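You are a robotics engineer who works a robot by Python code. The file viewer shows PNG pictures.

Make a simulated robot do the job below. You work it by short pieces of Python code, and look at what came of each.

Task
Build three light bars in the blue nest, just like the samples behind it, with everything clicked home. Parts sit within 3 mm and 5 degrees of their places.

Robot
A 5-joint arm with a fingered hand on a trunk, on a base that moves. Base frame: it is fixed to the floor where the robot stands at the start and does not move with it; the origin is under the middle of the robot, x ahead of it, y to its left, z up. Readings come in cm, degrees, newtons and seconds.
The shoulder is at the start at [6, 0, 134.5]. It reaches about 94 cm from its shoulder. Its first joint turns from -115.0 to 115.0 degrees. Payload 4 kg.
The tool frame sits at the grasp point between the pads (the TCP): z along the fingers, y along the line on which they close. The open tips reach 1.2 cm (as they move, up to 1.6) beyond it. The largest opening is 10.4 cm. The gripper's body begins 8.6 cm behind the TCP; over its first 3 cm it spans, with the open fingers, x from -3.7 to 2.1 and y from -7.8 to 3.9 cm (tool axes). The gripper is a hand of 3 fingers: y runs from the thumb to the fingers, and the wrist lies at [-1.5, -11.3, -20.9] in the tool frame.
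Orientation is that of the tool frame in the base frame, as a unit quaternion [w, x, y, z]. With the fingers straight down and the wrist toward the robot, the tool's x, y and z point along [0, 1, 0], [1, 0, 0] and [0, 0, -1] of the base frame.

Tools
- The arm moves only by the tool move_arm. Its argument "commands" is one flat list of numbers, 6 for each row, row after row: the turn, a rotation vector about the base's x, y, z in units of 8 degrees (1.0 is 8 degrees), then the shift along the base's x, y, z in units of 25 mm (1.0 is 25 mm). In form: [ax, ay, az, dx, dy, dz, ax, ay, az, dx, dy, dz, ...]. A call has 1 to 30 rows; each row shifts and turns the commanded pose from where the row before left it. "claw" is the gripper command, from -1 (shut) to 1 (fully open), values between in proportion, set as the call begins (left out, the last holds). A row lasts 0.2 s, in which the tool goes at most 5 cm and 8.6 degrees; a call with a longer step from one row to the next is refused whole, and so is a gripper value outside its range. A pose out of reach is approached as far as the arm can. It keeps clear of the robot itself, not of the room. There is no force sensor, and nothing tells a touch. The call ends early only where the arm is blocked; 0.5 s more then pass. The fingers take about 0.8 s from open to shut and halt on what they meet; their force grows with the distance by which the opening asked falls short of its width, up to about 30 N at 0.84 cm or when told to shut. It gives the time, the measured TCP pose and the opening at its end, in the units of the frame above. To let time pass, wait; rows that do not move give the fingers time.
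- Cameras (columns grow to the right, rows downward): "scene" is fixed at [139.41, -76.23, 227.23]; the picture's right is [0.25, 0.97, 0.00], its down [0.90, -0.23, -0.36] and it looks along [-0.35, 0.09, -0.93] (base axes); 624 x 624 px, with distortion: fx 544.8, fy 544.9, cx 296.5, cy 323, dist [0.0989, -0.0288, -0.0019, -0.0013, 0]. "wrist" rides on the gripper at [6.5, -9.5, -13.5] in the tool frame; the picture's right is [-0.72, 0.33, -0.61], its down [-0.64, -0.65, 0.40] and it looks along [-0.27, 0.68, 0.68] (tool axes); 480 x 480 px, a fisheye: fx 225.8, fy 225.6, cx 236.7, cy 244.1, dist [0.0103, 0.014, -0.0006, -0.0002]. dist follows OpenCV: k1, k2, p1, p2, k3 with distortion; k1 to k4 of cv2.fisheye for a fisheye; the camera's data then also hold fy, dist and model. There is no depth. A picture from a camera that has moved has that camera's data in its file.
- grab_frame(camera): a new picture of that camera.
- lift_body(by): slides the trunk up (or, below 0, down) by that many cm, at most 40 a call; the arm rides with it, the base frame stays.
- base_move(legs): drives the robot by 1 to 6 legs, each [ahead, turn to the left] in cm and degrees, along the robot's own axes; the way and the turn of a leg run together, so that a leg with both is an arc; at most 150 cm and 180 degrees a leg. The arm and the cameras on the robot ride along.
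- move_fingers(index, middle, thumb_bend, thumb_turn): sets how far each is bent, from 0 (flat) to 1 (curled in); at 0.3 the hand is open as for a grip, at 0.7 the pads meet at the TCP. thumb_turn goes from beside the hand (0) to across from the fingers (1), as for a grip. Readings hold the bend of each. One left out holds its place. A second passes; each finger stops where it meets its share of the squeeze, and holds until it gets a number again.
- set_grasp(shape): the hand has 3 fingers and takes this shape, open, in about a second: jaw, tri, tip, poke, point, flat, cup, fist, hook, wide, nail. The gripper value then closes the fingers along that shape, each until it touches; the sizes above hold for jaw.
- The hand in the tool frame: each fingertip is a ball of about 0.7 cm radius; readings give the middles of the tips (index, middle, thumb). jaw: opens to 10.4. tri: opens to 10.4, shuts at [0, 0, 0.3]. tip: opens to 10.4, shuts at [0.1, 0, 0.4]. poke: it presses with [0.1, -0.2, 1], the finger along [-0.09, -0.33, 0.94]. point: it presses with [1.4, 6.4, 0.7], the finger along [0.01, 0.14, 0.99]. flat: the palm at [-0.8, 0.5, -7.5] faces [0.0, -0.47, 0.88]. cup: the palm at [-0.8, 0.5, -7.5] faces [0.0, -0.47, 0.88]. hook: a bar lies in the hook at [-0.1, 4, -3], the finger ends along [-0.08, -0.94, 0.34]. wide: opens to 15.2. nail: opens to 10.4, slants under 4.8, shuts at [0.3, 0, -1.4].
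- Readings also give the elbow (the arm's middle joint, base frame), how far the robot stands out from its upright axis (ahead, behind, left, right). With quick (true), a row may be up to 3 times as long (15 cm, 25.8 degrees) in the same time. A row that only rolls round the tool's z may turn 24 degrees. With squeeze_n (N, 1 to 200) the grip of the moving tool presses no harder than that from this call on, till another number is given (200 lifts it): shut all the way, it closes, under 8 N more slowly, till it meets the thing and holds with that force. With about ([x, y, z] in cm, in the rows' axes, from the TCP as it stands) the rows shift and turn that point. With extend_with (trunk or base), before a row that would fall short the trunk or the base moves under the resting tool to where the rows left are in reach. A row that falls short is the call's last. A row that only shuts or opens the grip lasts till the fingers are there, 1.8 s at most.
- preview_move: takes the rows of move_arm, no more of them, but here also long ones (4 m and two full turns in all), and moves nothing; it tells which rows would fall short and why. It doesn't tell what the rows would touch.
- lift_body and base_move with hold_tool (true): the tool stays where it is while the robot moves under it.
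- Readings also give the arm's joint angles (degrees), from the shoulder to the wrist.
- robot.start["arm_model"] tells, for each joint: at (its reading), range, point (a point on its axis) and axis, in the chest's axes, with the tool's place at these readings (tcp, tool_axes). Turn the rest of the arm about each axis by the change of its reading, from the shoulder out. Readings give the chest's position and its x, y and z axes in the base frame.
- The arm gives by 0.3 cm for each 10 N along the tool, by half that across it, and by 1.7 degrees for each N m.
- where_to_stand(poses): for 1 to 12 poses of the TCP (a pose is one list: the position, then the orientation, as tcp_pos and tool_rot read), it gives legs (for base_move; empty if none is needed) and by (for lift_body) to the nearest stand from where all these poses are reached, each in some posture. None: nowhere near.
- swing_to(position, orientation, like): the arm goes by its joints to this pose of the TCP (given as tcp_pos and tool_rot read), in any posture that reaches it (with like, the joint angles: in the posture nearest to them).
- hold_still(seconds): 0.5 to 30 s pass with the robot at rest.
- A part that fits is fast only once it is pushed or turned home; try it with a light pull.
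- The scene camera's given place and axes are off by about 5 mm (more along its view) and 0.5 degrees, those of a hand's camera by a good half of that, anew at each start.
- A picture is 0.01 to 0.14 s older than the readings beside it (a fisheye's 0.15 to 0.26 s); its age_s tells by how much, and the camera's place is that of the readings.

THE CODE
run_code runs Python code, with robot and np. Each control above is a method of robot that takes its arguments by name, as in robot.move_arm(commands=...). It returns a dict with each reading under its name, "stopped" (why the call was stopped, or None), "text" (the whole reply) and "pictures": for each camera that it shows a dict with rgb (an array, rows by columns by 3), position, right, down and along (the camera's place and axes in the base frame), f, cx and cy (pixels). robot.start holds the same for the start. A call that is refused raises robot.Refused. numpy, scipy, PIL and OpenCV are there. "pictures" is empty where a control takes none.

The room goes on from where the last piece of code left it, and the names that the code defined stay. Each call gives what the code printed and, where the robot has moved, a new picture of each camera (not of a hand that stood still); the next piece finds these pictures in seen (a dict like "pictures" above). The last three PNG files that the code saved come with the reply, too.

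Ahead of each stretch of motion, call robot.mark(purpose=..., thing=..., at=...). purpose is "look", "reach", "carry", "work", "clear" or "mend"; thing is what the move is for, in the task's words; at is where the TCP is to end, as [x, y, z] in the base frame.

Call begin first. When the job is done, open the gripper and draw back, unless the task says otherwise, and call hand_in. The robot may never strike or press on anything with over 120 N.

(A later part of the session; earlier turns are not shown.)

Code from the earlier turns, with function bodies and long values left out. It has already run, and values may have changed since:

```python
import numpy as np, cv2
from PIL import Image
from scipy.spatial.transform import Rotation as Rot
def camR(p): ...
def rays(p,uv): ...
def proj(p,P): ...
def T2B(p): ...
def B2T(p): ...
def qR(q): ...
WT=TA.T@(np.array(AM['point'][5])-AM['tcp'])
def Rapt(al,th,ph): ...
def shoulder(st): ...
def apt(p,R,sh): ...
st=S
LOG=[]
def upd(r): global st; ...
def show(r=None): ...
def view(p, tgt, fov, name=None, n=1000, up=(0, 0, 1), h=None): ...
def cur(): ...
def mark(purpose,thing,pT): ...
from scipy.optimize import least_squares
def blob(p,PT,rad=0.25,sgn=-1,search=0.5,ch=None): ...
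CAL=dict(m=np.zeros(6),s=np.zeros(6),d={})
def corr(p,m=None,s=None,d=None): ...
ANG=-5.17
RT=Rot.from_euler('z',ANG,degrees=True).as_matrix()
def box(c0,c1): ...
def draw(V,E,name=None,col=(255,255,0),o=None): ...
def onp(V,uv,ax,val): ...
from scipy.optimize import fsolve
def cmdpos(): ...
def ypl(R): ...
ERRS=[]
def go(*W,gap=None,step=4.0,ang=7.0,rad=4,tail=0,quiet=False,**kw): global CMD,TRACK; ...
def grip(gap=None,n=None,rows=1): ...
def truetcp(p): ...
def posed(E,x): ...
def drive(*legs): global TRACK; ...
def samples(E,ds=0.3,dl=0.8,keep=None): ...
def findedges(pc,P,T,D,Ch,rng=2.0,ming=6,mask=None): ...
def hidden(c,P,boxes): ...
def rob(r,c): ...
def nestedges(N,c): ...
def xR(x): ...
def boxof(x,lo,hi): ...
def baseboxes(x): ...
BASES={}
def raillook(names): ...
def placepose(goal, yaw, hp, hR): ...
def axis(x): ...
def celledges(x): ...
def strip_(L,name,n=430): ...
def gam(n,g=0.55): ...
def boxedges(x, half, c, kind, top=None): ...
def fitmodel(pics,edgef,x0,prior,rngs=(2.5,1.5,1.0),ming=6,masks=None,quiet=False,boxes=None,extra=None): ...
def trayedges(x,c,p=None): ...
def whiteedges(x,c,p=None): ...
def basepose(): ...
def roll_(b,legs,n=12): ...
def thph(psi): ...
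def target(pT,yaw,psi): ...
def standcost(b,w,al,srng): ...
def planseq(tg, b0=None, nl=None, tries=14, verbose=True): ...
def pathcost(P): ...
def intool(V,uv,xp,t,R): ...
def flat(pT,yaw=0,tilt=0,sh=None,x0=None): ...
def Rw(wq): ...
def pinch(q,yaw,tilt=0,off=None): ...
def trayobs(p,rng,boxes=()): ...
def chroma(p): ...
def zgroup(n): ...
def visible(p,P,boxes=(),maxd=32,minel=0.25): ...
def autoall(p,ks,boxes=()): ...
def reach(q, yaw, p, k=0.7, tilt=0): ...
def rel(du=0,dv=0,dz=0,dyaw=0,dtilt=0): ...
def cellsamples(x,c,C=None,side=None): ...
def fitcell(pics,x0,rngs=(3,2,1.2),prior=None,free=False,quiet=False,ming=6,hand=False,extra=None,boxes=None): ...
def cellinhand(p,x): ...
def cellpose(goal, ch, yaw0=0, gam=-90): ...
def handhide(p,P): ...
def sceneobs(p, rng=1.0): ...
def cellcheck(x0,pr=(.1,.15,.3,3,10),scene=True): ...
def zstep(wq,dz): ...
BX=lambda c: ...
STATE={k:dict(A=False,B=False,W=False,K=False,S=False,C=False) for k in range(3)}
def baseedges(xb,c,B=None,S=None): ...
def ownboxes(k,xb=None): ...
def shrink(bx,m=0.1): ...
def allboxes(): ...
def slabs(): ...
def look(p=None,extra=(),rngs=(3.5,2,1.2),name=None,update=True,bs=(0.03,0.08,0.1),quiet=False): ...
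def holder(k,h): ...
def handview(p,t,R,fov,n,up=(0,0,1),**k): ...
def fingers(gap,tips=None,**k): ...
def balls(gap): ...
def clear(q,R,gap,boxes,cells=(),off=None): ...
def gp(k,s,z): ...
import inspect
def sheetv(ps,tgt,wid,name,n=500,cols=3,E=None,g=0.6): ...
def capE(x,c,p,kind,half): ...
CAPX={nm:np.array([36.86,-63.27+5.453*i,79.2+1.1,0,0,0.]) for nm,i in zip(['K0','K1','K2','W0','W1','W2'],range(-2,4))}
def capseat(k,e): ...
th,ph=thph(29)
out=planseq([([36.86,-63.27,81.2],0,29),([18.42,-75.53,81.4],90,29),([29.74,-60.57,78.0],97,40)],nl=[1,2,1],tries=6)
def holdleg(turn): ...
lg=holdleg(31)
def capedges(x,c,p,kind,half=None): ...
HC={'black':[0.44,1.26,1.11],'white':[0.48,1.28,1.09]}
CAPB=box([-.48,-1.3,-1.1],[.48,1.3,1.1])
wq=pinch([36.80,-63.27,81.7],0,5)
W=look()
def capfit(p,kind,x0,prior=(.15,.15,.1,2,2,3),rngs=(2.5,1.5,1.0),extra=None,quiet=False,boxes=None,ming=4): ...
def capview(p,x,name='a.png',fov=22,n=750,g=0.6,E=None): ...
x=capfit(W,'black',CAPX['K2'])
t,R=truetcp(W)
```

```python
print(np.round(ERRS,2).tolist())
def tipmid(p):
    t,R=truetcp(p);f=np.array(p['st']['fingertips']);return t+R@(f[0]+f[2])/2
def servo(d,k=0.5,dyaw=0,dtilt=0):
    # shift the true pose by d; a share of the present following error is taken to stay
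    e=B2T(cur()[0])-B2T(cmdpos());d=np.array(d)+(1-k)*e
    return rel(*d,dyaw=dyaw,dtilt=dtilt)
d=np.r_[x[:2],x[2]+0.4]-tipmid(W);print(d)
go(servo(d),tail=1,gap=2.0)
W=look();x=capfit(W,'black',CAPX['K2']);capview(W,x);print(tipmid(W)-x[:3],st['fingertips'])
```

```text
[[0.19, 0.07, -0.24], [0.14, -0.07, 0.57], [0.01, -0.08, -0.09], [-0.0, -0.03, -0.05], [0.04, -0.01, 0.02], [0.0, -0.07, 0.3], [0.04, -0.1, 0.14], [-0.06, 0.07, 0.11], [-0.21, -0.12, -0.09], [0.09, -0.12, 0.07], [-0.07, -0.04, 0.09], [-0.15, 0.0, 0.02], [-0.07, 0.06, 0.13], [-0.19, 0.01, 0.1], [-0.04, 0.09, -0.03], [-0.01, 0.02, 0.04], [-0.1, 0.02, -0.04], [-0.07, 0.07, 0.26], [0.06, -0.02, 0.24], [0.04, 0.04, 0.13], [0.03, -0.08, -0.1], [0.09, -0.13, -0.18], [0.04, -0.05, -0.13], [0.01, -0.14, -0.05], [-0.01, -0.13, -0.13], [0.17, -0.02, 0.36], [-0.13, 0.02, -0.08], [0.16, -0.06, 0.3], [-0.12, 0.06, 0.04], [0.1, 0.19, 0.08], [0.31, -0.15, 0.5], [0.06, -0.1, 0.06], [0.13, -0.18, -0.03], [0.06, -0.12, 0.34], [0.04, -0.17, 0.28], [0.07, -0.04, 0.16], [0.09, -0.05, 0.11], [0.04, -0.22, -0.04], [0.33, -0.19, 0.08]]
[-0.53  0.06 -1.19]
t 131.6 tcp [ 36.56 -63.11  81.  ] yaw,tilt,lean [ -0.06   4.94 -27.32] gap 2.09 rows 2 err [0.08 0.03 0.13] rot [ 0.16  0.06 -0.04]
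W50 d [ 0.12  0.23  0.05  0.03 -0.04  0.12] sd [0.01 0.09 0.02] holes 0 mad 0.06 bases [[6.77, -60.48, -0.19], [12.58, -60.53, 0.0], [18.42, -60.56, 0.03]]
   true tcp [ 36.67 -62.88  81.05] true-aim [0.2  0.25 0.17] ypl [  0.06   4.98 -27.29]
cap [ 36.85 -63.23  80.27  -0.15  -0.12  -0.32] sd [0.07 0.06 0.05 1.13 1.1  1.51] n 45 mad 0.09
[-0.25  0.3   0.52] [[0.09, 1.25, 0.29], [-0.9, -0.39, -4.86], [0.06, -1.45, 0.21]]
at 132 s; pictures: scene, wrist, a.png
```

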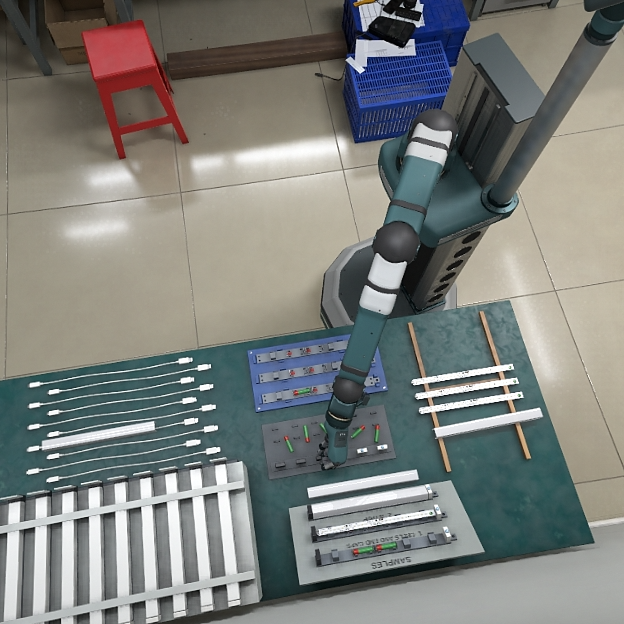

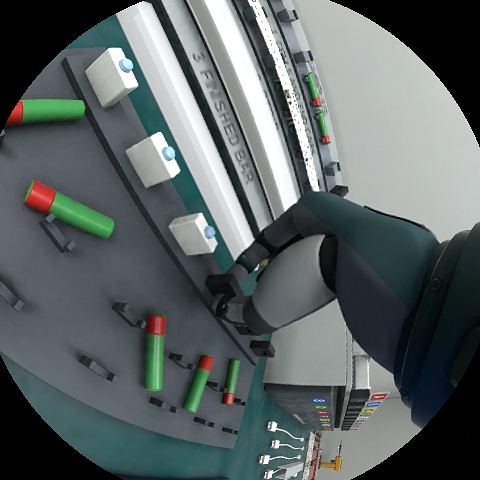

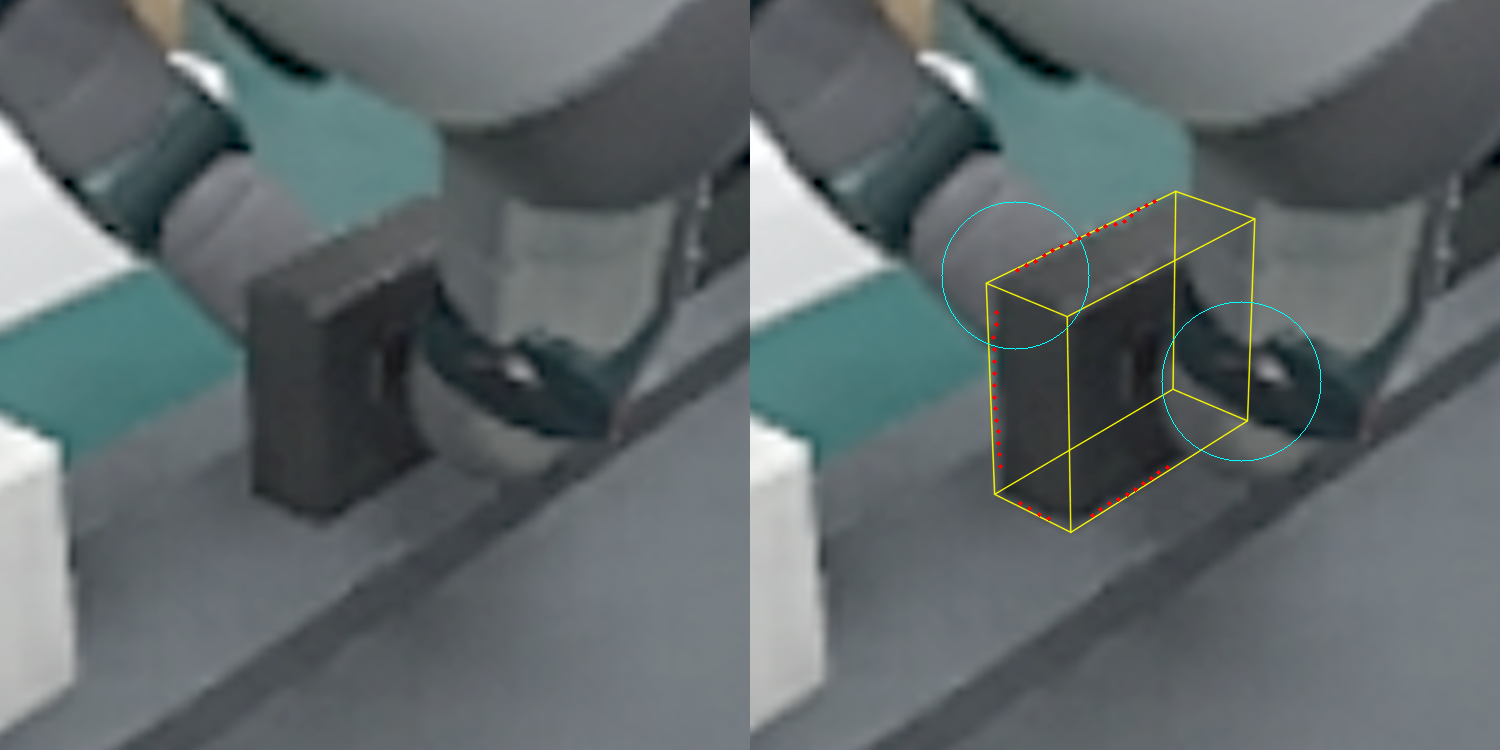

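```python
ONRACK=set(CAPX)
KIND=lambda nm:'black' if nm[0]=='K' else 'white'
def capobs(p,rng,bx):
    pc=corr(p);c=B2T(pc['position']);out=[]
    L=[(CAPX[nm],KIND(nm)) for nm in ONRACK]
    for i,(x,kind) in enumerate(L):
        E=capedges(x,c,p,kind);P,T,D,Ch,K=samples(E,ds=0.35);q,n,ok=findedges(pc,P,T,D,Ch,rng,6)
        ok&=~hidden(c,P,[boxof(y,[-.5,-1.3,-1.1],[.5,1.3,1.5]) for j,(y,_) in enumerate(L) if j!=i]+list(bx))
        if kind=='white': ok&=P[:,2]<x[2]+0.9
        out.append((P,q,n,ok))
    if not out: return dict(P=np.zeros((1,3))+[36,-60,80],q=np.zeros((1,2)),n=np.zeros((1,2)),ok=np.zeros(1,bool))
    return dict(zip(['P','q','n','ok'],[np.concatenate([o[i] for o in out]) for i in range(4)]))
src=inspect.getsource(look).replace("trayobs(p,rng,bx)];","trayobs(p,rng,bx),capobs(p,rng,bx)];").replace("(0.4,0.8)[i]","(0.4,0.8,0.6)[i]")
LOOKSRC=src;exec(src)
for p in LOG[-2:]:
    look(p,quiet=True);x=capfit(p,'black',CAPX['K2']);print(CAL['d'][p['id']],tipmid(p)-x[:3])
```

```text
cap [ 36.82 -63.26  80.31   0.22  -0.64  -0.07] sd [0.06 0.06 0.05 0.84 0.84 0.8 ] n 55 mad 0.09
[ 0.21  0.07  0.07  0.06 -0.02  0.06] [ 0.56 -0.09  1.56]
cap [ 36.84 -63.28  80.28  -0.18  -0.21  -0.32] sd [0.07 0.06 0.05 1.13 1.1  1.51] n 45 mad 0.09
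[ 0.12  0.18  0.05  0.01 -0.04  0.17] [-0.24  0.29  0.51]
at 132 s; pictures: none, as the robot has not moved
```

```python
go(servo([0.2,-0.24,-0.05],k=0.8),tail=1)
grip(n=25)
W=look();x=capfit(W,'black',CAPX['K2']);capview(W,x);print(tipmid(W)-x[:3],st['fingertips'])
```

```text
t 132.2 tcp [ 36.75 -63.36  80.77] yaw,tilt,lean [ -0.06   4.94 -27.32] gap 1.93 rows 2 err [ 0.06  0.01 -0.08] rot [ 0.24  0.06 -0.04]
t 133.3 tcp [ 36.78 -63.33  80.77] [ -0.06   4.94 -27.32] gap 0.53 bend [0.7, 0.94, 0.67, 1.0] tips [[0.2, 0.73, 0.4], [-0.86, -0.34, -4.95], [-0.03, -1.2, 0.26]]
W51 d [ 0.11  0.02  0.11  0.08 -0.02  0.04] sd [0.01 0.01 0.01] holes 0 mad 0.06 bases [[6.77, -60.48, -0.19], [12.58, -60.53, 0.0], [18.42, -60.56, 0.03]]
   true tcp [ 36.88 -63.32  80.88] true-aim [0.19 0.05 0.03] ypl [ -0.03   4.97 -27.24]
cap [ 36.81 -63.23  80.31  -0.48   0.83   1.53] sd [0.07 0.06 0.05 1.19 1.12 1.48] n 46 mad 0.09
[-0.14 -0.16  0.21] [[0.2, 0.73, 0.4], [-0.86, -0.34, -4.95], [-0.03, -1.2, 0.26]]
at 133 s; pictures: scene, wrist, a.png
```

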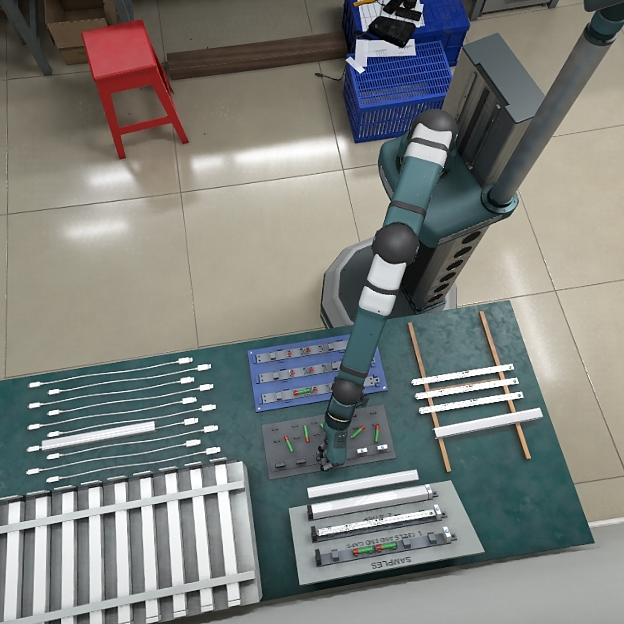

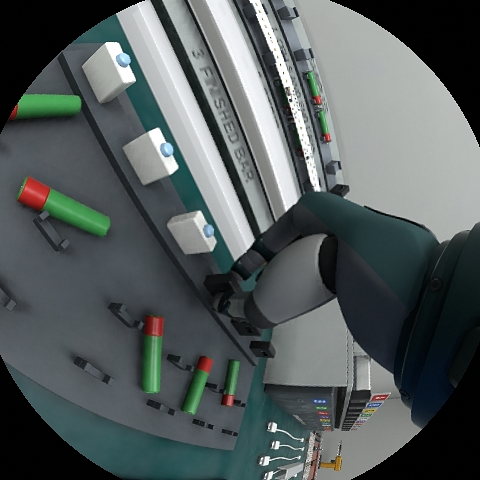

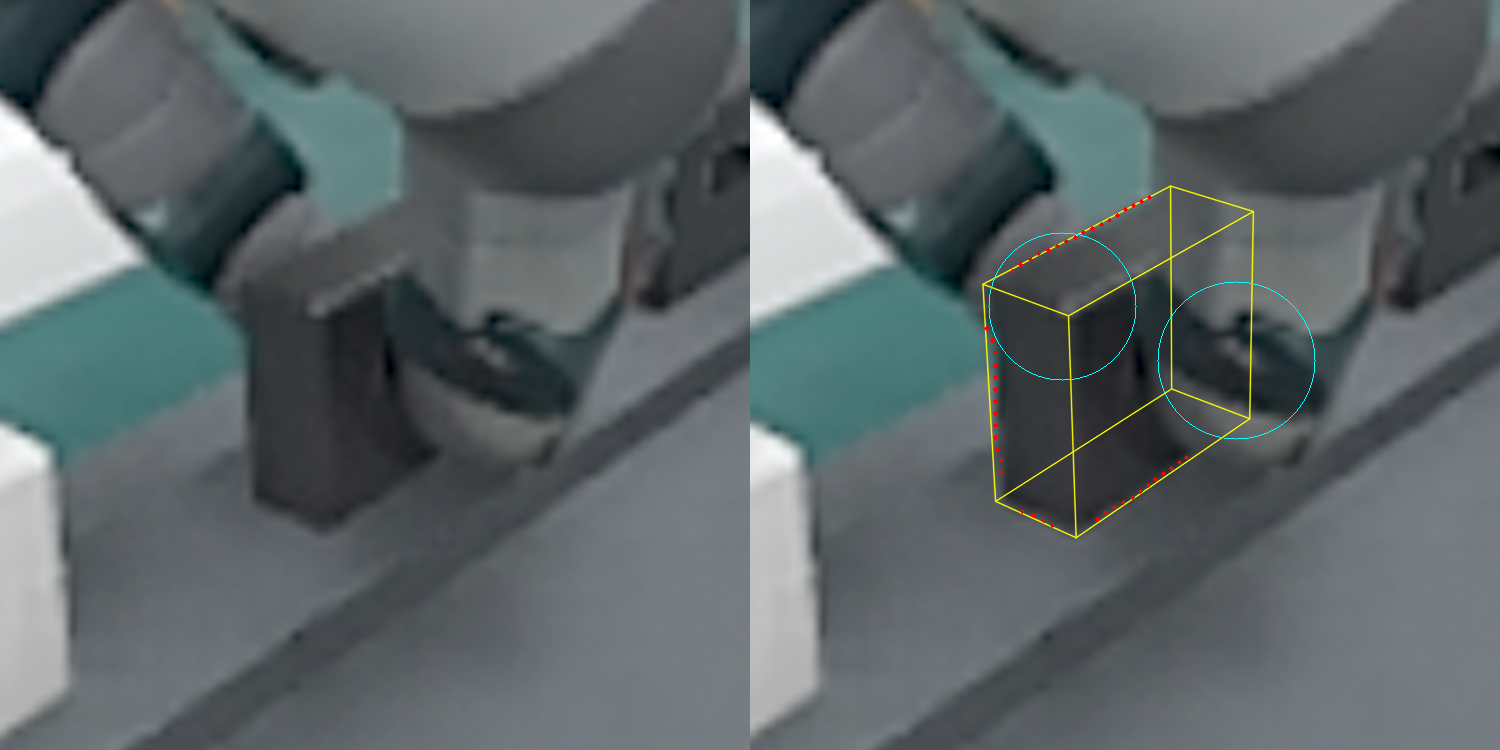

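```python
def inh(p,x):
    t,R=truetcp(p);return R.T@(x[:3]-t),R.T@xR(x)
def outh(p,h):
    t,R=truetcp(p);return np.r_[t+R@h[0],np.degrees(Rot.from_matrix(R@h[1]).as_rotvec())]
x=capfit(W,'black',CAPX['K2'],prior=(.05,.04,.03,1,2,2));H0=inh(W,x);print(H0)
ONRACK.discard('K2')
mark('carry','black end cap',[18.42,-75.53,81.0])
w0=rel()
go(zstep(w0,1.2),step=0.6,quiet=True)
go(zstep(w0,5.5),tail=1)
W=look();x1=outh(W,H0);x=capfit(W,'black',x1,prior=(.1,.1,.1,4,4,4));capview(W,x);print(x-x1,st['fingertips'])
```

```text
cap [ 36.84 -63.26  80.29  -0.36   1.16   1.48] sd [0.03 0.02 0.02 0.78 0.85 1.08] n 46 mad 0.10
(array([ 0.32, -0.1 ,  0.49]), array([[ 0.07,  0.89, -0.45],
       [ 0.99, -0.03,  0.11],
       [ 0.08, -0.45, -0.89]]))
t 135.4 tcp [ 36.56 -63.26  86.34] yaw,tilt,lean [ -0.05   4.95 -27.47] gap 0.4 rows 4 err [-0.13  0.11 -0.01] rot [ 0.09  0.05 -0.05]
W52 d [ 0.33  0.05 -0.23 -0.   -0.16  0.03] sd [0.02 0.01 0.02] holes 0 mad 0.07 bases [[6.77, -60.48, -0.19], [12.58, -60.53, 0.0], [18.42, -60.56, 0.03]]
   true tcp [ 36.89 -63.22  86.11] true-aim [ 0.2   0.15 -0.22] ypl [ -0.02   5.1  -27.47]
cap [ 36.88 -63.26  85.73   0.74   2.27   3.44] sd [0.06 0.05 0.05 1.55 1.43 2.04] n 43 mad 0.16
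[ 0.03 -0.11  0.2   1.34  1.24  1.98] [[0.1, 0.84, 0.43], [-0.79, -0.23, -5.81], [0.01, -1.11, 0.23]]
at 135 s; pictures: scene, wrist, a.png
```

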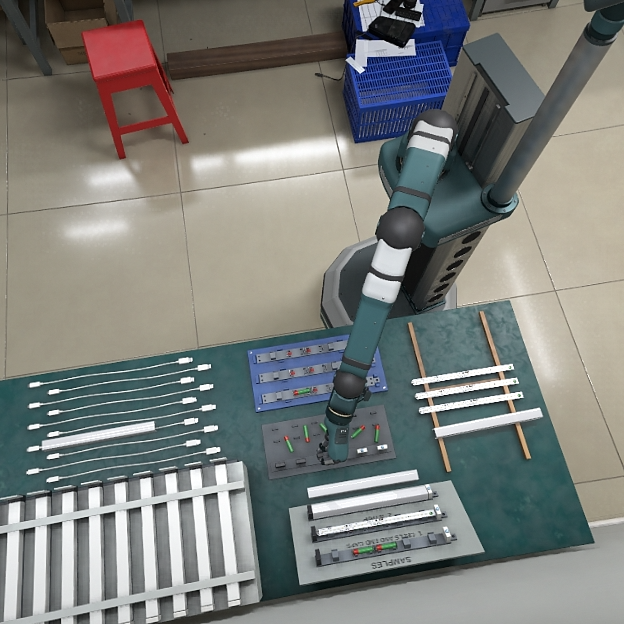

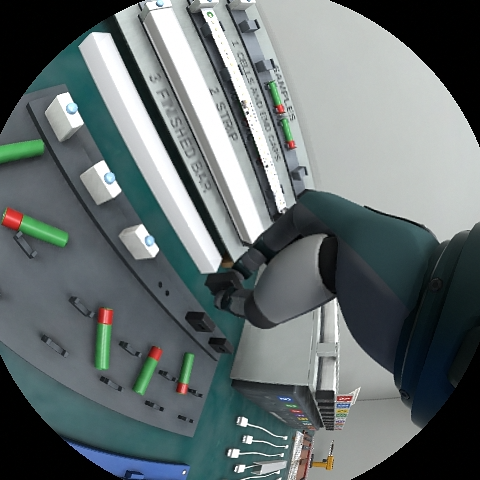

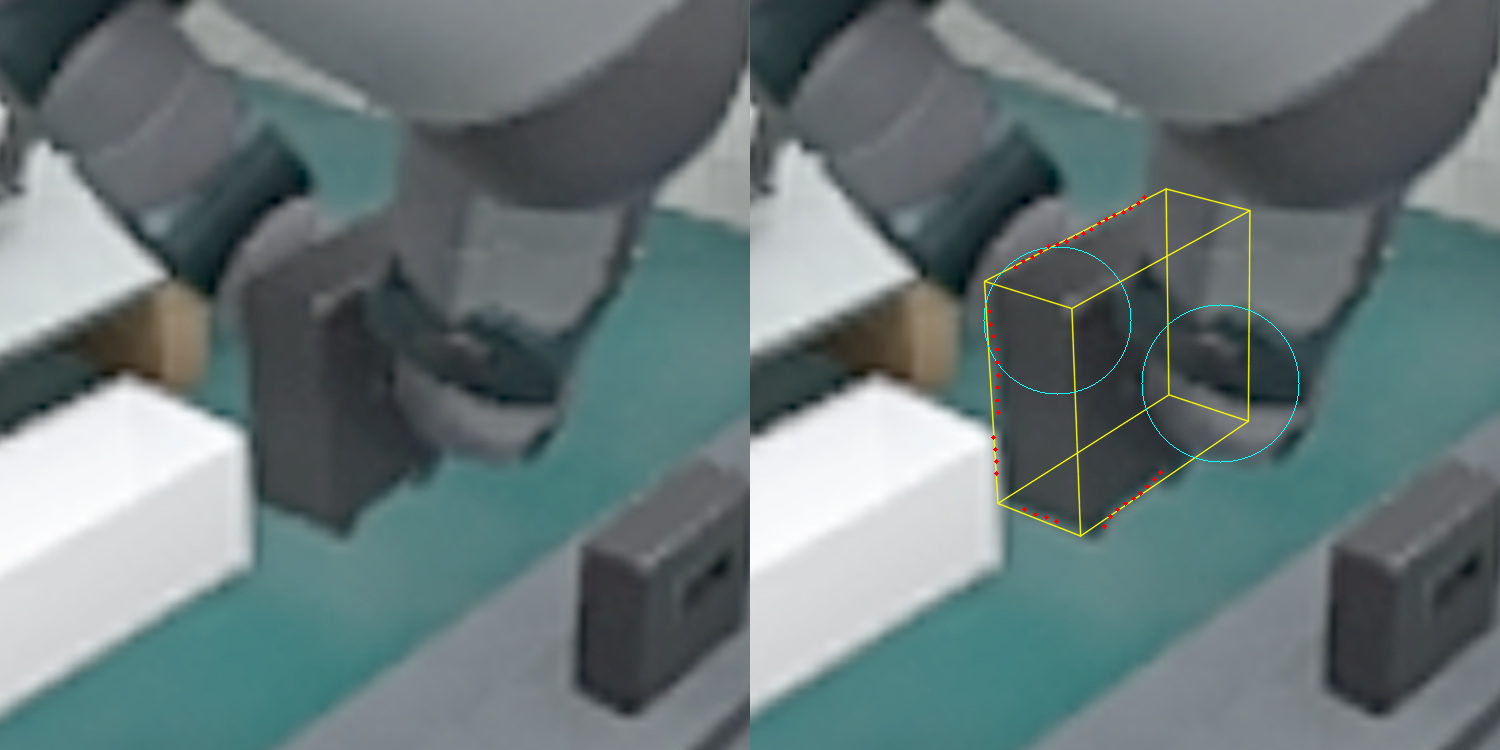

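```python
W51,W52=LOG[-2:]
def camin(p):
    t,R=truetcp(p);pc=corr(p);return R.T@(B2T(pc['position'])-t),np.degrees(Rot.from_matrix(R.T@RT.T@camR(pc)).as_rotvec())
for p in LOG[-4:]: print(p['id'],camin(p))
cr=lambda p:cv2.resize(((p['rgb'][250:320,190:260]/255.)**0.6*255).astype(np.uint8),(700,700),interpolation=cv2.INTER_CUBIC)
Image.fromarray(np.hstack([cr(W51),cr(W52)])).save('a.png')
pc=corr(W52)
for dv in(-.6,.6):
    uv=blob(pc,np.array([36.86,-63.27+dv,79.15]),0.24,-1,0.25)[0];print(onp(pc,uv,2,79.15),onp(pc,uv,2,79.2))
V=view(pc,[36.86,-63.27,79.2],16,n=800);draw(V,posed(CAPB,CAPX['K2']),'b.png');gam('b.png')
```

```text
W49 (array([  6.45,  -9.55, -13.25]), array([-38.91,  48.03, 134.13]))
W50 (array([  6.36,  -9.38, -13.09]), array([-38.95,  48.01, 134.09]))
W51 (array([  6.46,  -9.39, -13.16]), array([-39.03,  48.  , 133.94]))
W52 (array([  6.23,  -9.44, -13.21]), array([-38.71,  48.01, 134.09]))
[ 36.84 -63.87  79.15] [ 36.81 -63.82  79.2 ]
[ 36.83 -62.65  79.15] [ 36.8  -62.61  79.2 ]
at 135 s; pictures: a.png, b.png
```

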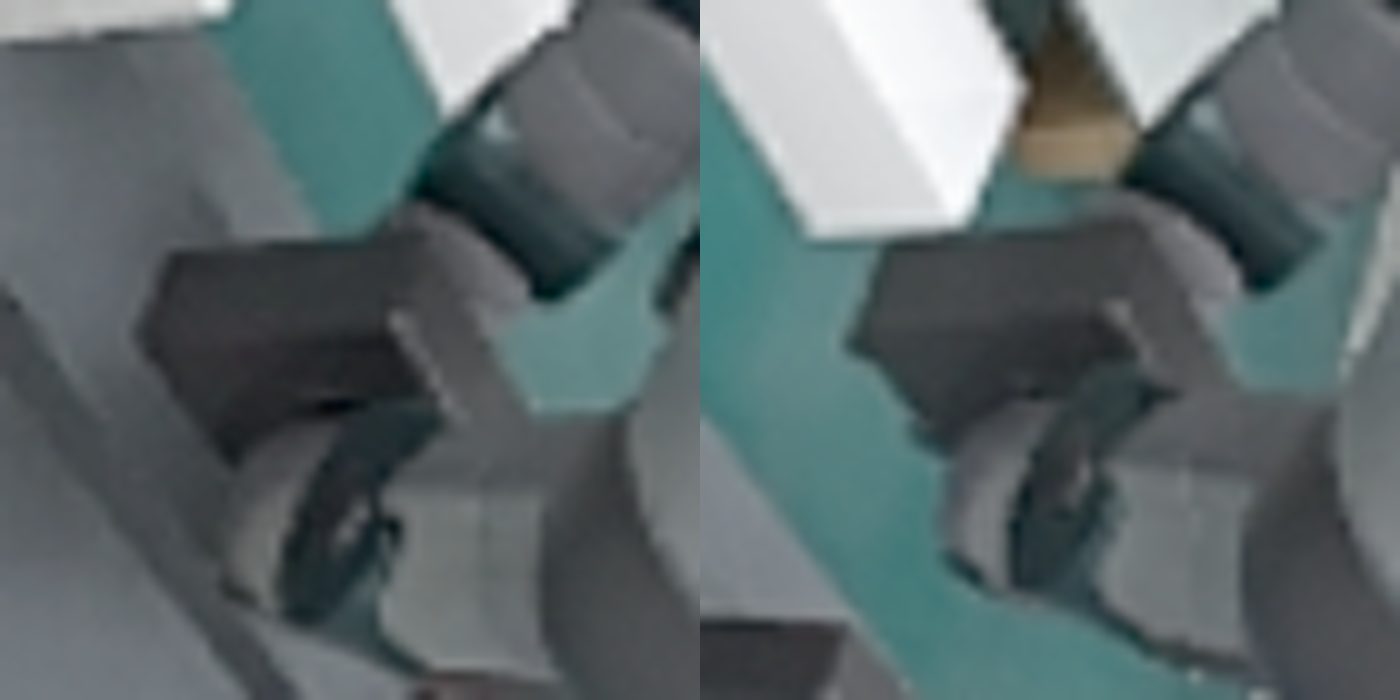

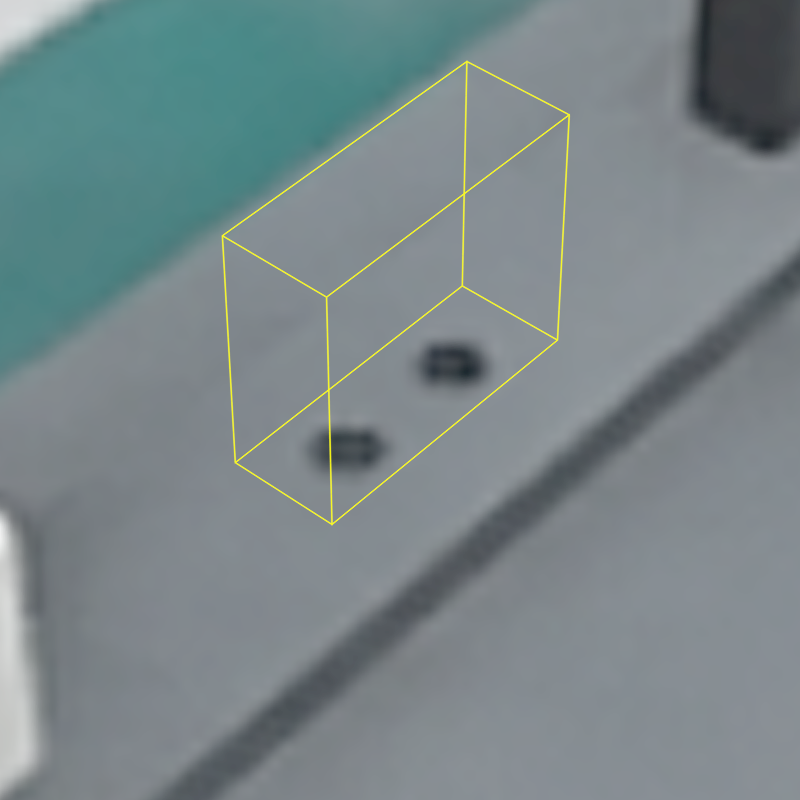

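```python
WP=[p for p in LOG if p['model']=='fisheye']
def rawcam(p):
    R=qR(p['st']['tool_rot']);pc=corr(p,d=np.zeros(6));return R.T@(pc['position']-np.array(p['st']['tcp_pos'])),R.T@camR(pc)
CT=np.mean([rawcam(p)[0] for p in WP],0);CR=Rot.from_matrix([rawcam(p)[1] for p in WP]).mean().as_matrix();print(CT,np.std([rawcam(p)[0] for p in WP],0))
def truetcp(p):
    pc=corr(p);R=RT.T@camR(pc)@CR.T;return B2T(pc['position'])-R@CT,R
x=capfit(W51,'black',CAPX['K2']-[0.02,0,0.03,0,0,0],prior=(.04,.03,.02,1,2,2));H0=inh(W51,x);print(H0[0])
OBST=[([32,-175,70],[80,-84,93.5]),([45,-82,70],[80,-38,88]),([0,-175,60],[80,0,82.3])]
def sweep(legs,pT,R,b0=None,n=8):
    b0=basepose() if b0 is None else b0;P=roll_(b0,legs,n);pts=np.array([[0,0,0.5,1.5],[6.5,-9.5,-13.5,3],[-1,-2,-10,5],[-1.5,-11.3,-20.9,6]]);Q=pts[:,:3]@R.T+pT;out=[]
    for b in P:
        Z=Rot.from_euler('z',b[2]-b0[2],degrees=True).as_matrix();X=(Q-np.r_[b0[:2],0])@Z.T+np.r_[b[:2],0]
        out.append(np.r_[X[0,:2],[(np.linalg.norm(np.maximum(np.maximum(np.array(lo)-X,X-hi),0),axis=1)-pts[:,3]).min() for lo,hi in OBST]])
    return np.array(out)
def preplace(stand,pT,R):
    # the pose that the tool has now if the arm is already set as for pT, R at that stand
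    b0=basepose();Z=Rot.from_euler('z',b0[2]-stand[2],degrees=True).as_matrix();return Z@(np.array(pT)-np.r_[stand[:2],0])+np.r_[b0[:2],0],Z@R
a=apt(*cur(),shoulder(st));psi=-(a[0]-ANG)+ypl(cur()[1])[0];print(a,psi)
out=planseq([([18.42,-75.53,81.4],90,psi-2),([29.74,-60.57,78.0],97,40)],nl=[2,1],tries=8)
Rn=Rapt(90-psi,a[1],a[2]);pT,Rp=preplace(out[0][1],[18.42,-75.53,87],Rn);print(pT);print(sweep(out[0][0],pT,Rp).round(1))
```

```text
[  6.41  -9.44 -13.17] [0.08 0.09 0.09]
cap [ 36.85 -63.27  80.28  -0.3    1.33   1.55] sd [0.02 0.02 0.01 0.78 0.84 1.07] n 46 mad 0.11
[ 0.28 -0.14  0.52]
[-34.34  49.16  37.4   -0.02] 29.122545059146248
cost 135.0
  legs [[78.3, -24.8], [33.1, 70.1]] stand [ -15.29 -125.55  -30.43] al 63 off -0.43 s 47.1 q 93 pen 0.52
  legs [[-5.5, 4.4]] stand [ -20.12 -122.96  -26.02] al 57 off 0.06 s 62.3 q 83 pen 0.11
[28.52 -8.39 87.  ]
[[  28.7   -8.5   69.7   32.2    2.8]
 [  31.4  -21.3   57.6   20.     2.8]
 [  33.4  -34.2   45.8   10.7    2.8]
 [  34.6  -47.2   33.5    8.9    2.8]
 [  35.2  -60.2   20.8    8.3    2.8]
 [  35.1  -73.3    8.1    8.4    2.8]
 [  34.2  -86.3   -1.7   10.1    2.8]
 [  32.7  -99.3   -1.5   18.6    2.8]
 [  30.4 -112.1    0.1   29.1    2.8]
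 [  31.6 -107.1   -1.1   25.2    2.8]
 [  31.9 -102.    -1.4   22.     2.8]
 [  31.5  -96.9   -1.    18.6    2.8]
 [  30.3  -91.9    0.2   16.2    2.8]
 [  28.4  -87.2    2.1   15.9    2.8]
 [  25.8  -82.8    4.9   17.8    2.8]
 [  22.5  -78.9    9.3   21.     2.8]
 [  18.7  -75.5   13.4   24.8    2.8]]
at 135 s; pictures: none, as the robot has not moved
```

```python
go([35,-60,91,a[1],a[2]],[33,-35,95,a[1],a[2]],[27.5,-9.5,96.5,a[1],a[2]],step=4.8,ang=8,rad=12)
print(sweep(out[0][0],B2T(cur()[0]),RT.T@cur()[1]).min(0))
drive(*out[0][0]);print(basepose())
```

```text
t 138.8 tcp [27.22 -9.56 96.35] yaw,tilt,lean [ 45.63   5.15 -27.54] gap 0.42 rows 13 err [-0.28 -0.06 -0.15] rot [ 0.08 -0.18 -0.  ]
[  18.57 -112.64    0.91   12.31   12.11]
t 146.3 tcpT [ 16.12 -75.03  96.44] al,th,ph,off [65.43 49.14 37.41 -0.14] gap 0.37 shT [  -9.29 -128.2   118.47] head -27.13 q [-92.4, 35.9, 0.0, 114.9, 0.0, -20.1, -37.4]
[ -14.77 -125.52  -27.13]
at 146 s; pictures: scene, wrist
```

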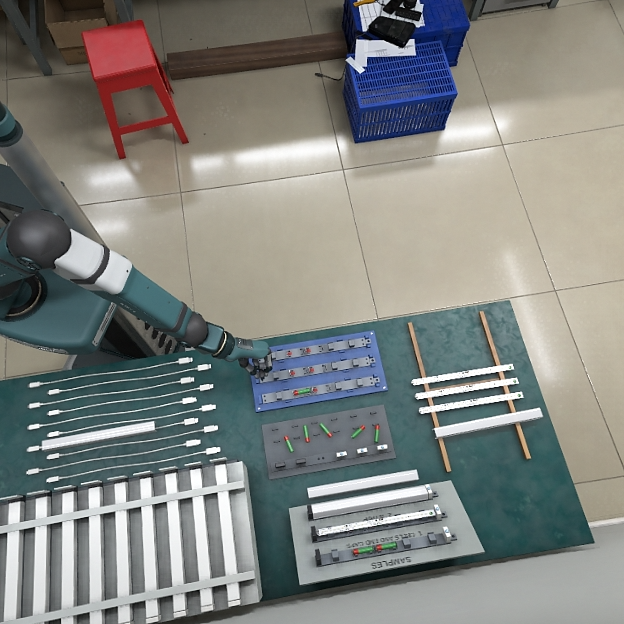

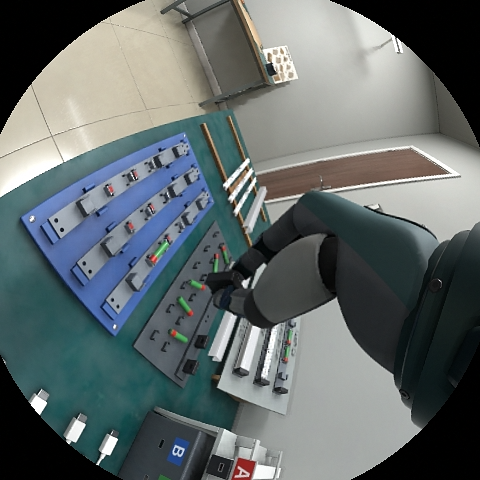

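```python
def partpose(goal,h,ref=(0,0,0),w=(1,1,1),x0=None):
    # hand pose that puts the point ref of the held part at its place in goal, as square as five joints allow
    goal=np.array(goal,float);Rg=xR(goal);ref=np.array(ref,float);pg=goal[:3]+Rg@ref;sh=shoulder(st);off=h[0]+h[1]@ref
    if x0 is None: Rt=Rg@h[1].T;x0=apt(T2B(pg-Rt@off),RT@Rt,sh)[1:3]
    Rt=Rg@h[1].T;p=pg-Rt@off
    for i in range(3):
        f=lambda z:np.degrees(Rot.from_matrix(Rw(np.r_[p,z])@h[1]@Rg.T).as_rotvec())*w
        s=least_squares(f,x0);x0=s.x;p=pg-Rw(np.r_[p,x0])@off
    partpose.err=s.fun/np.array(w);return list(np.r_[p,x0])
PEG=np.array([0,0,-1.1-0.4])
def up(x,dz): return np.array(x,float)+[0,0,dz,0,0,0]
W=look();x1=outh(W,H0);x=capfit(W,'black',x1,prior=(.1,.1,.1,3,3,3));H1=inh(W,x);print(H1[0]-H0[0],x-x1)
goal=capseat(2,'K');wq=partpose(up(goal,1.15),H1,PEG);print(wq,partpose.err)
go(zstep(wq,4),wq,tail=1,rad=3)
W=look();x1=outh(W,H1);x=capfit(W,'black',x1,prior=(.07,.07,.07,2,2,2));goal=capseat(2,'K');capview(W,x,E=posed(CAPB[[0,3,6,9]]*0+box([-.48,-1.3,-1.1],[.48,1.3,-1.1])[[0,1,6,7]],goal))
def pegerr(x,goal): return x[:3]+xR(x)@PEG-(goal[:3]+[0,0,-1.1]),np.degrees(Rot.from_matrix(xR(x)@xR(goal).T).as_rotvec())
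print(pegerr(x,goal),pegerr(outh(W,H0),goal))
```

```text
W53 d [ 0.   -0.15  0.18 -0.2  -0.05 -0.21] sd [0.02 0.01 0.02] holes 4 mad 0.09 bases [[6.78, -60.47, -0.2], [12.59, -60.54, -0.08], [18.43, -60.59, 0.05]]
   true tcp [ 16.18 -75.11  96.65] true-aim [ 0.08 -0.1   0.22] ypl [ 94.27   4.85 -27.5 ]
cap [ 16.13 -75.05  96.17  -2.15  -1.32  95.32] sd [0.05 0.06 0.05 1.   1.89 1.68] n 40 mad 0.12
[-0.02  0.16 -0.12] [-0.05  0.15  0.12 -0.7  -2.03 -0.41]
[np.float64(18.525972593016395), np.float64(-75.63779736917546), np.float64(82.15209568514229), np.float64(48.56780186908323), np.float64(33.839003944958506)] [0.26 0.51 0.59]
t 147.9 tcp [ 18.57 -75.68  82.12] yaw,tilt,lean [ 89.3    5.87 -24.82] gap 0.37 rows 6 err [ 0.04 -0.05 -0.03] rot [ 0.19 -0.01 -0.05]
W54 d [-0.09 -0.25  0.1  -0.09 -0.09 -0.1 ] sd [0.01 0.01 0.01] holes 6 mad 0.12 bases [[6.77, -60.48, -0.17], [12.59, -60.54, -0.05], [18.42, -60.56, 0.12]]
   true tcp [ 18.54 -75.83  82.21] true-aim [ 0.01 -0.19  0.06] ypl [ 89.13   5.63 -24.8 ]
cap [ 18.47 -75.75  81.73   0.71   0.08  90.03] sd [0.04 0.04 0.04 0.85 1.5  1.29] n 41 mad 0.11
(array([ 0.01, -0.21,  0.8 ]), array([ 0.4 ,  0.5 , -0.09])) (array([-0.  , -0.4 ,  0.68]), array([-0.55,  2.27,  0.75]))
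at 148 s; pictures: scene, wrist, a.png
```

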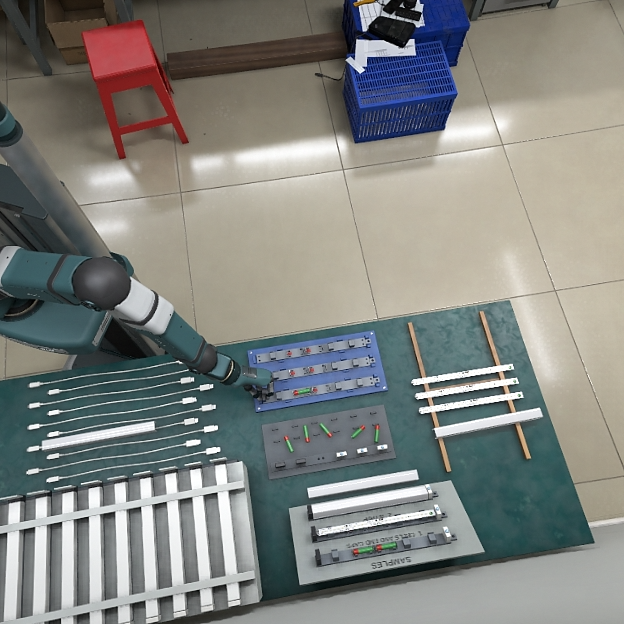

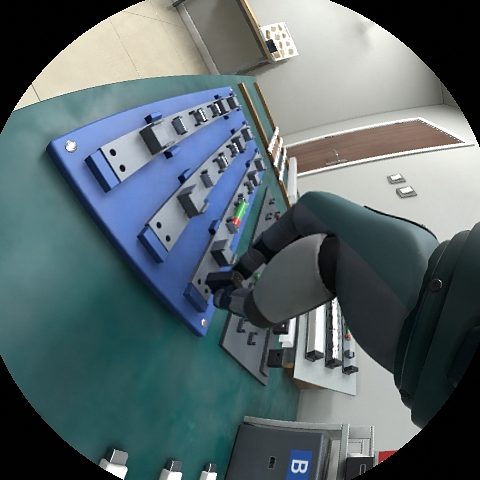

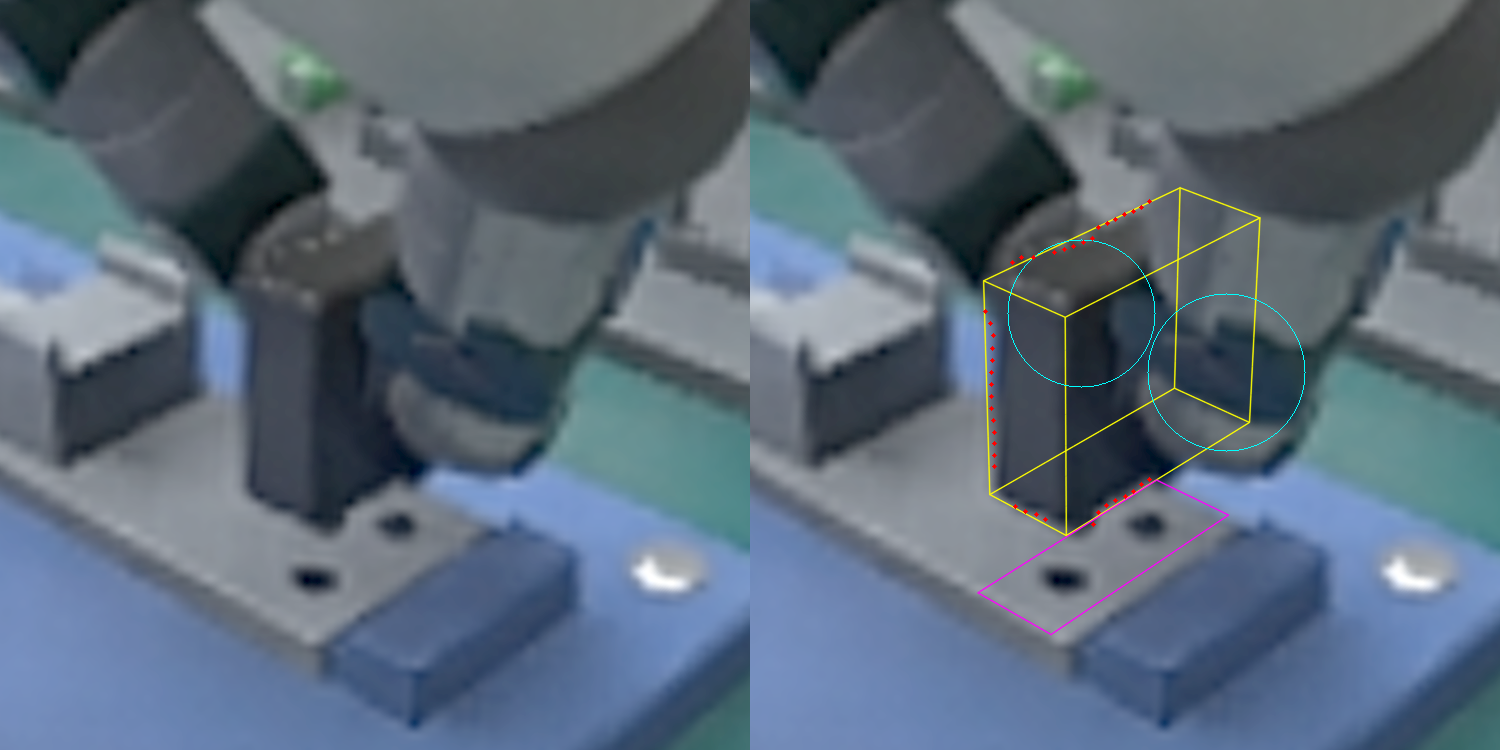

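```python
def capcheck(kind,h,goal,pr=(.05,.05,.05,1.5,1.5,1.5),fov=20):
    W=look();x1=outh(W,h);x=capfit(W,kind,x1,prior=pr);g=goal() if callable(goal) else goal
    pegs=np.array([[[0,s*.6,-1.1],[0,s*.6,-1.55]] for s in(-1,1)])
    capview(W,x,fov=fov,E=np.r_[posed(box([-.48,-1.3,-1.1],[.48,1.3,-1.1])[[0,1,6,7]],g),posed(pegs,x)]);e=pegerr(x,g)
    print('peg err',e[0],'rot',e[1],'moved in hand',inh(W,x)[0]-h[0],'gap',st['finger_gap']);return W,x,e[0]
H1=inh(W,x)
go(servo([0.02,0.2,-0.6],k=1),step=0.5,tail=1)
W,x,e=capcheck('black',H1,lambda:capseat(2,'K'))
```

```text
t 148.8 tcp [ 18.44 -75.5   81.67] yaw,tilt,lean [ 89.3    5.87 -24.82] gap 0.37 rows 4 err [-0.11 -0.06  0.12] rot [ 0.19 -0.09 -0.06]
W55 d [-0.14 -0.2   0.05 -0.   -0.07 -0.04] sd [0.01 0.01 0.01] holes 6 mad 0.13 bases [[6.76, -60.48, -0.19], [12.59, -60.54, -0.11], [18.43, -60.29, 0.39]]
   true tcp [ 18.46 -75.59  81.74] true-aim [-0.09 -0.15  0.19] ypl [ 89.21   5.71 -24.8 ]
cap [ 18.4  -75.5   81.23   1.38  -0.77  89.3 ] sd [0.03 0.03 0.03 0.8  1.21 1.16] n 41 mad 0.17
peg err [-0.14 -0.21  0.3 ] rot [ 1.37  0.39 -1.09] moved in hand [-0.   -0.01  0.03] gap 0.37
at 149 s; pictures: scene, wrist, a.png
```

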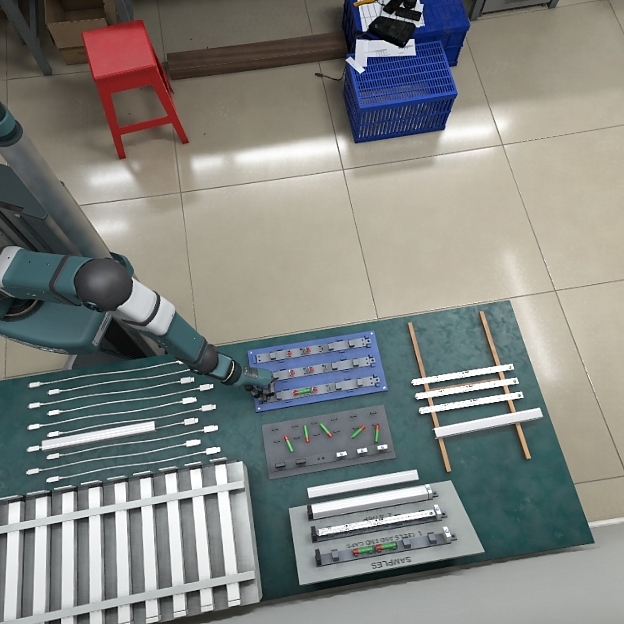

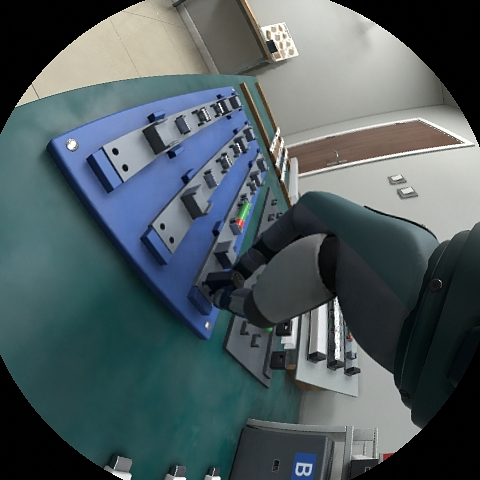

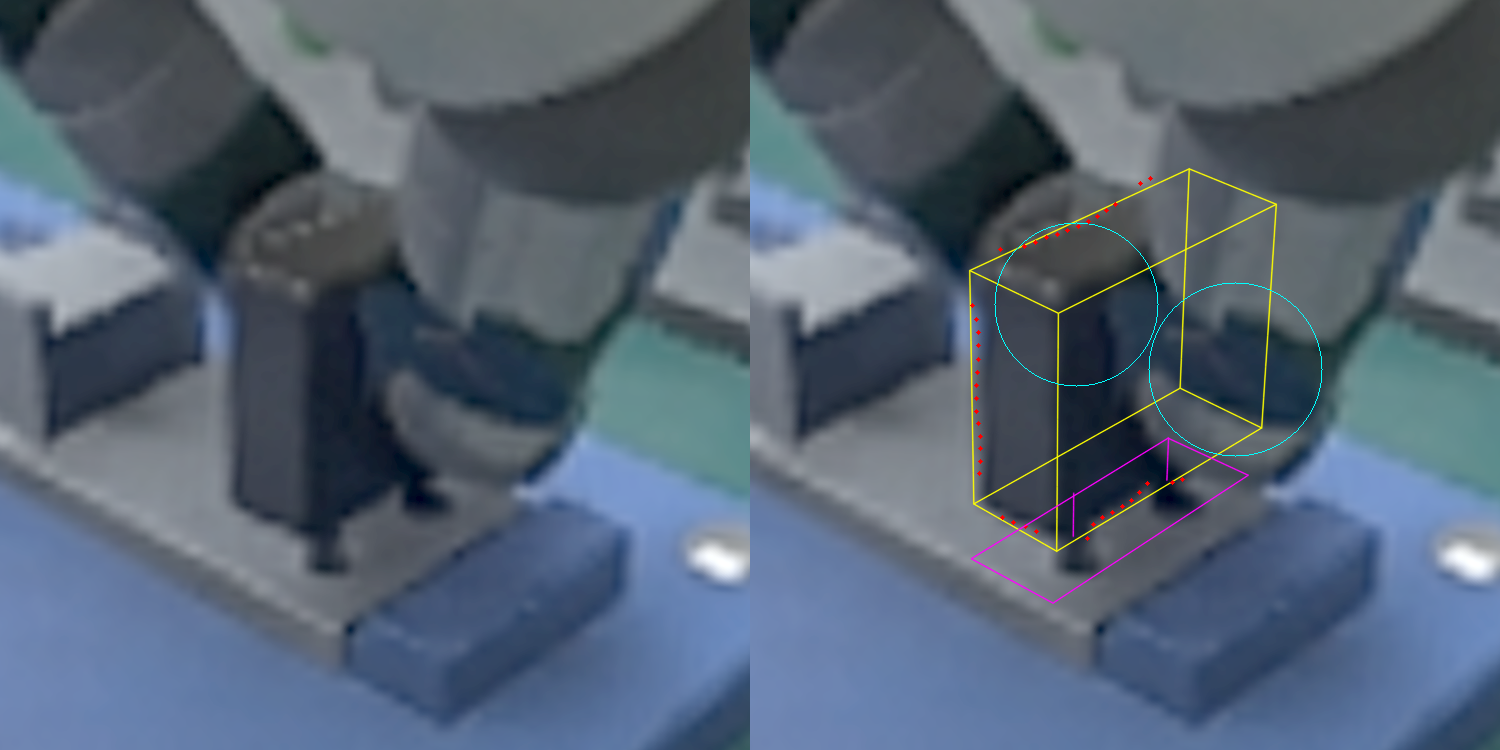

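```python
BASES[2]=np.array([18.42,-60.56,79.43,0,0,0.1]);STATE[2]['K']=True
look(W);x=capfit(W,'black',outh(W,H1),prior=(.05,.05,.05,1.5,1.5,1.5));print(pegerr(x,capseat(2,'K')))
go(servo([0.05,-0.04,-0.65],k=1),step=0.4,tail=1)
W,x,e=capcheck('black',H1,lambda:capseat(2,'K'))
```

```text
W55 d [-0.13 -0.2   0.06 -0.04 -0.06 -0.02] sd [0.01 0.01 0.01] holes 4 mad 0.12 bases [[6.76, -60.48, -0.16], [12.59, -60.54, -0.09], [18.4, -60.56, 0.07]]
   true tcp [ 18.47 -75.59  81.75] true-aim [-0.08 -0.16  0.2 ] ypl [ 89.24   5.67 -24.79]
cap [ 18.41 -75.51  81.24   1.35  -0.74  89.32] sd [0.03 0.03 0.03 0.8  1.21 1.16] n 41 mad 0.17
(array([-0.02,  0.06,  0.31]), array([ 1.33,  0.39, -0.75]))
t 149.7 tcp [ 18.53 -75.54  81.  ] yaw,tilt,lean [ 89.3    5.87 -24.82] gap 0.37 rows 4 err [-0.07 -0.06  0.1 ] rot [ 0.19 -0.02 -0.05]
W56 d [-0.11 -0.22  0.09 -0.04  0.01 -0.  ] sd [0.01 0.01 0.01] holes 4 mad 0.12 bases [[6.77, -60.48, -0.17], [12.6, -60.54, -0.07], [18.4, -60.55, -0.04]]
   true tcp [ 18.53 -75.64  81.12] true-aim [-0.07 -0.16  0.22] ypl [ 89.24   5.7  -24.83]
cap [ 18.45 -75.55  80.64   0.76   0.34  90.06] sd [0.03 0.03 0.03 0.81 1.11 1.1 ] n 41 mad 0.14
peg err [ 0.03 -0.02 -0.29] rot [0.27 0.7  0.1 ] moved in hand [0. 0. 0.] gap 0.37
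at 150 s; pictures: scene, wrist, a.png
```

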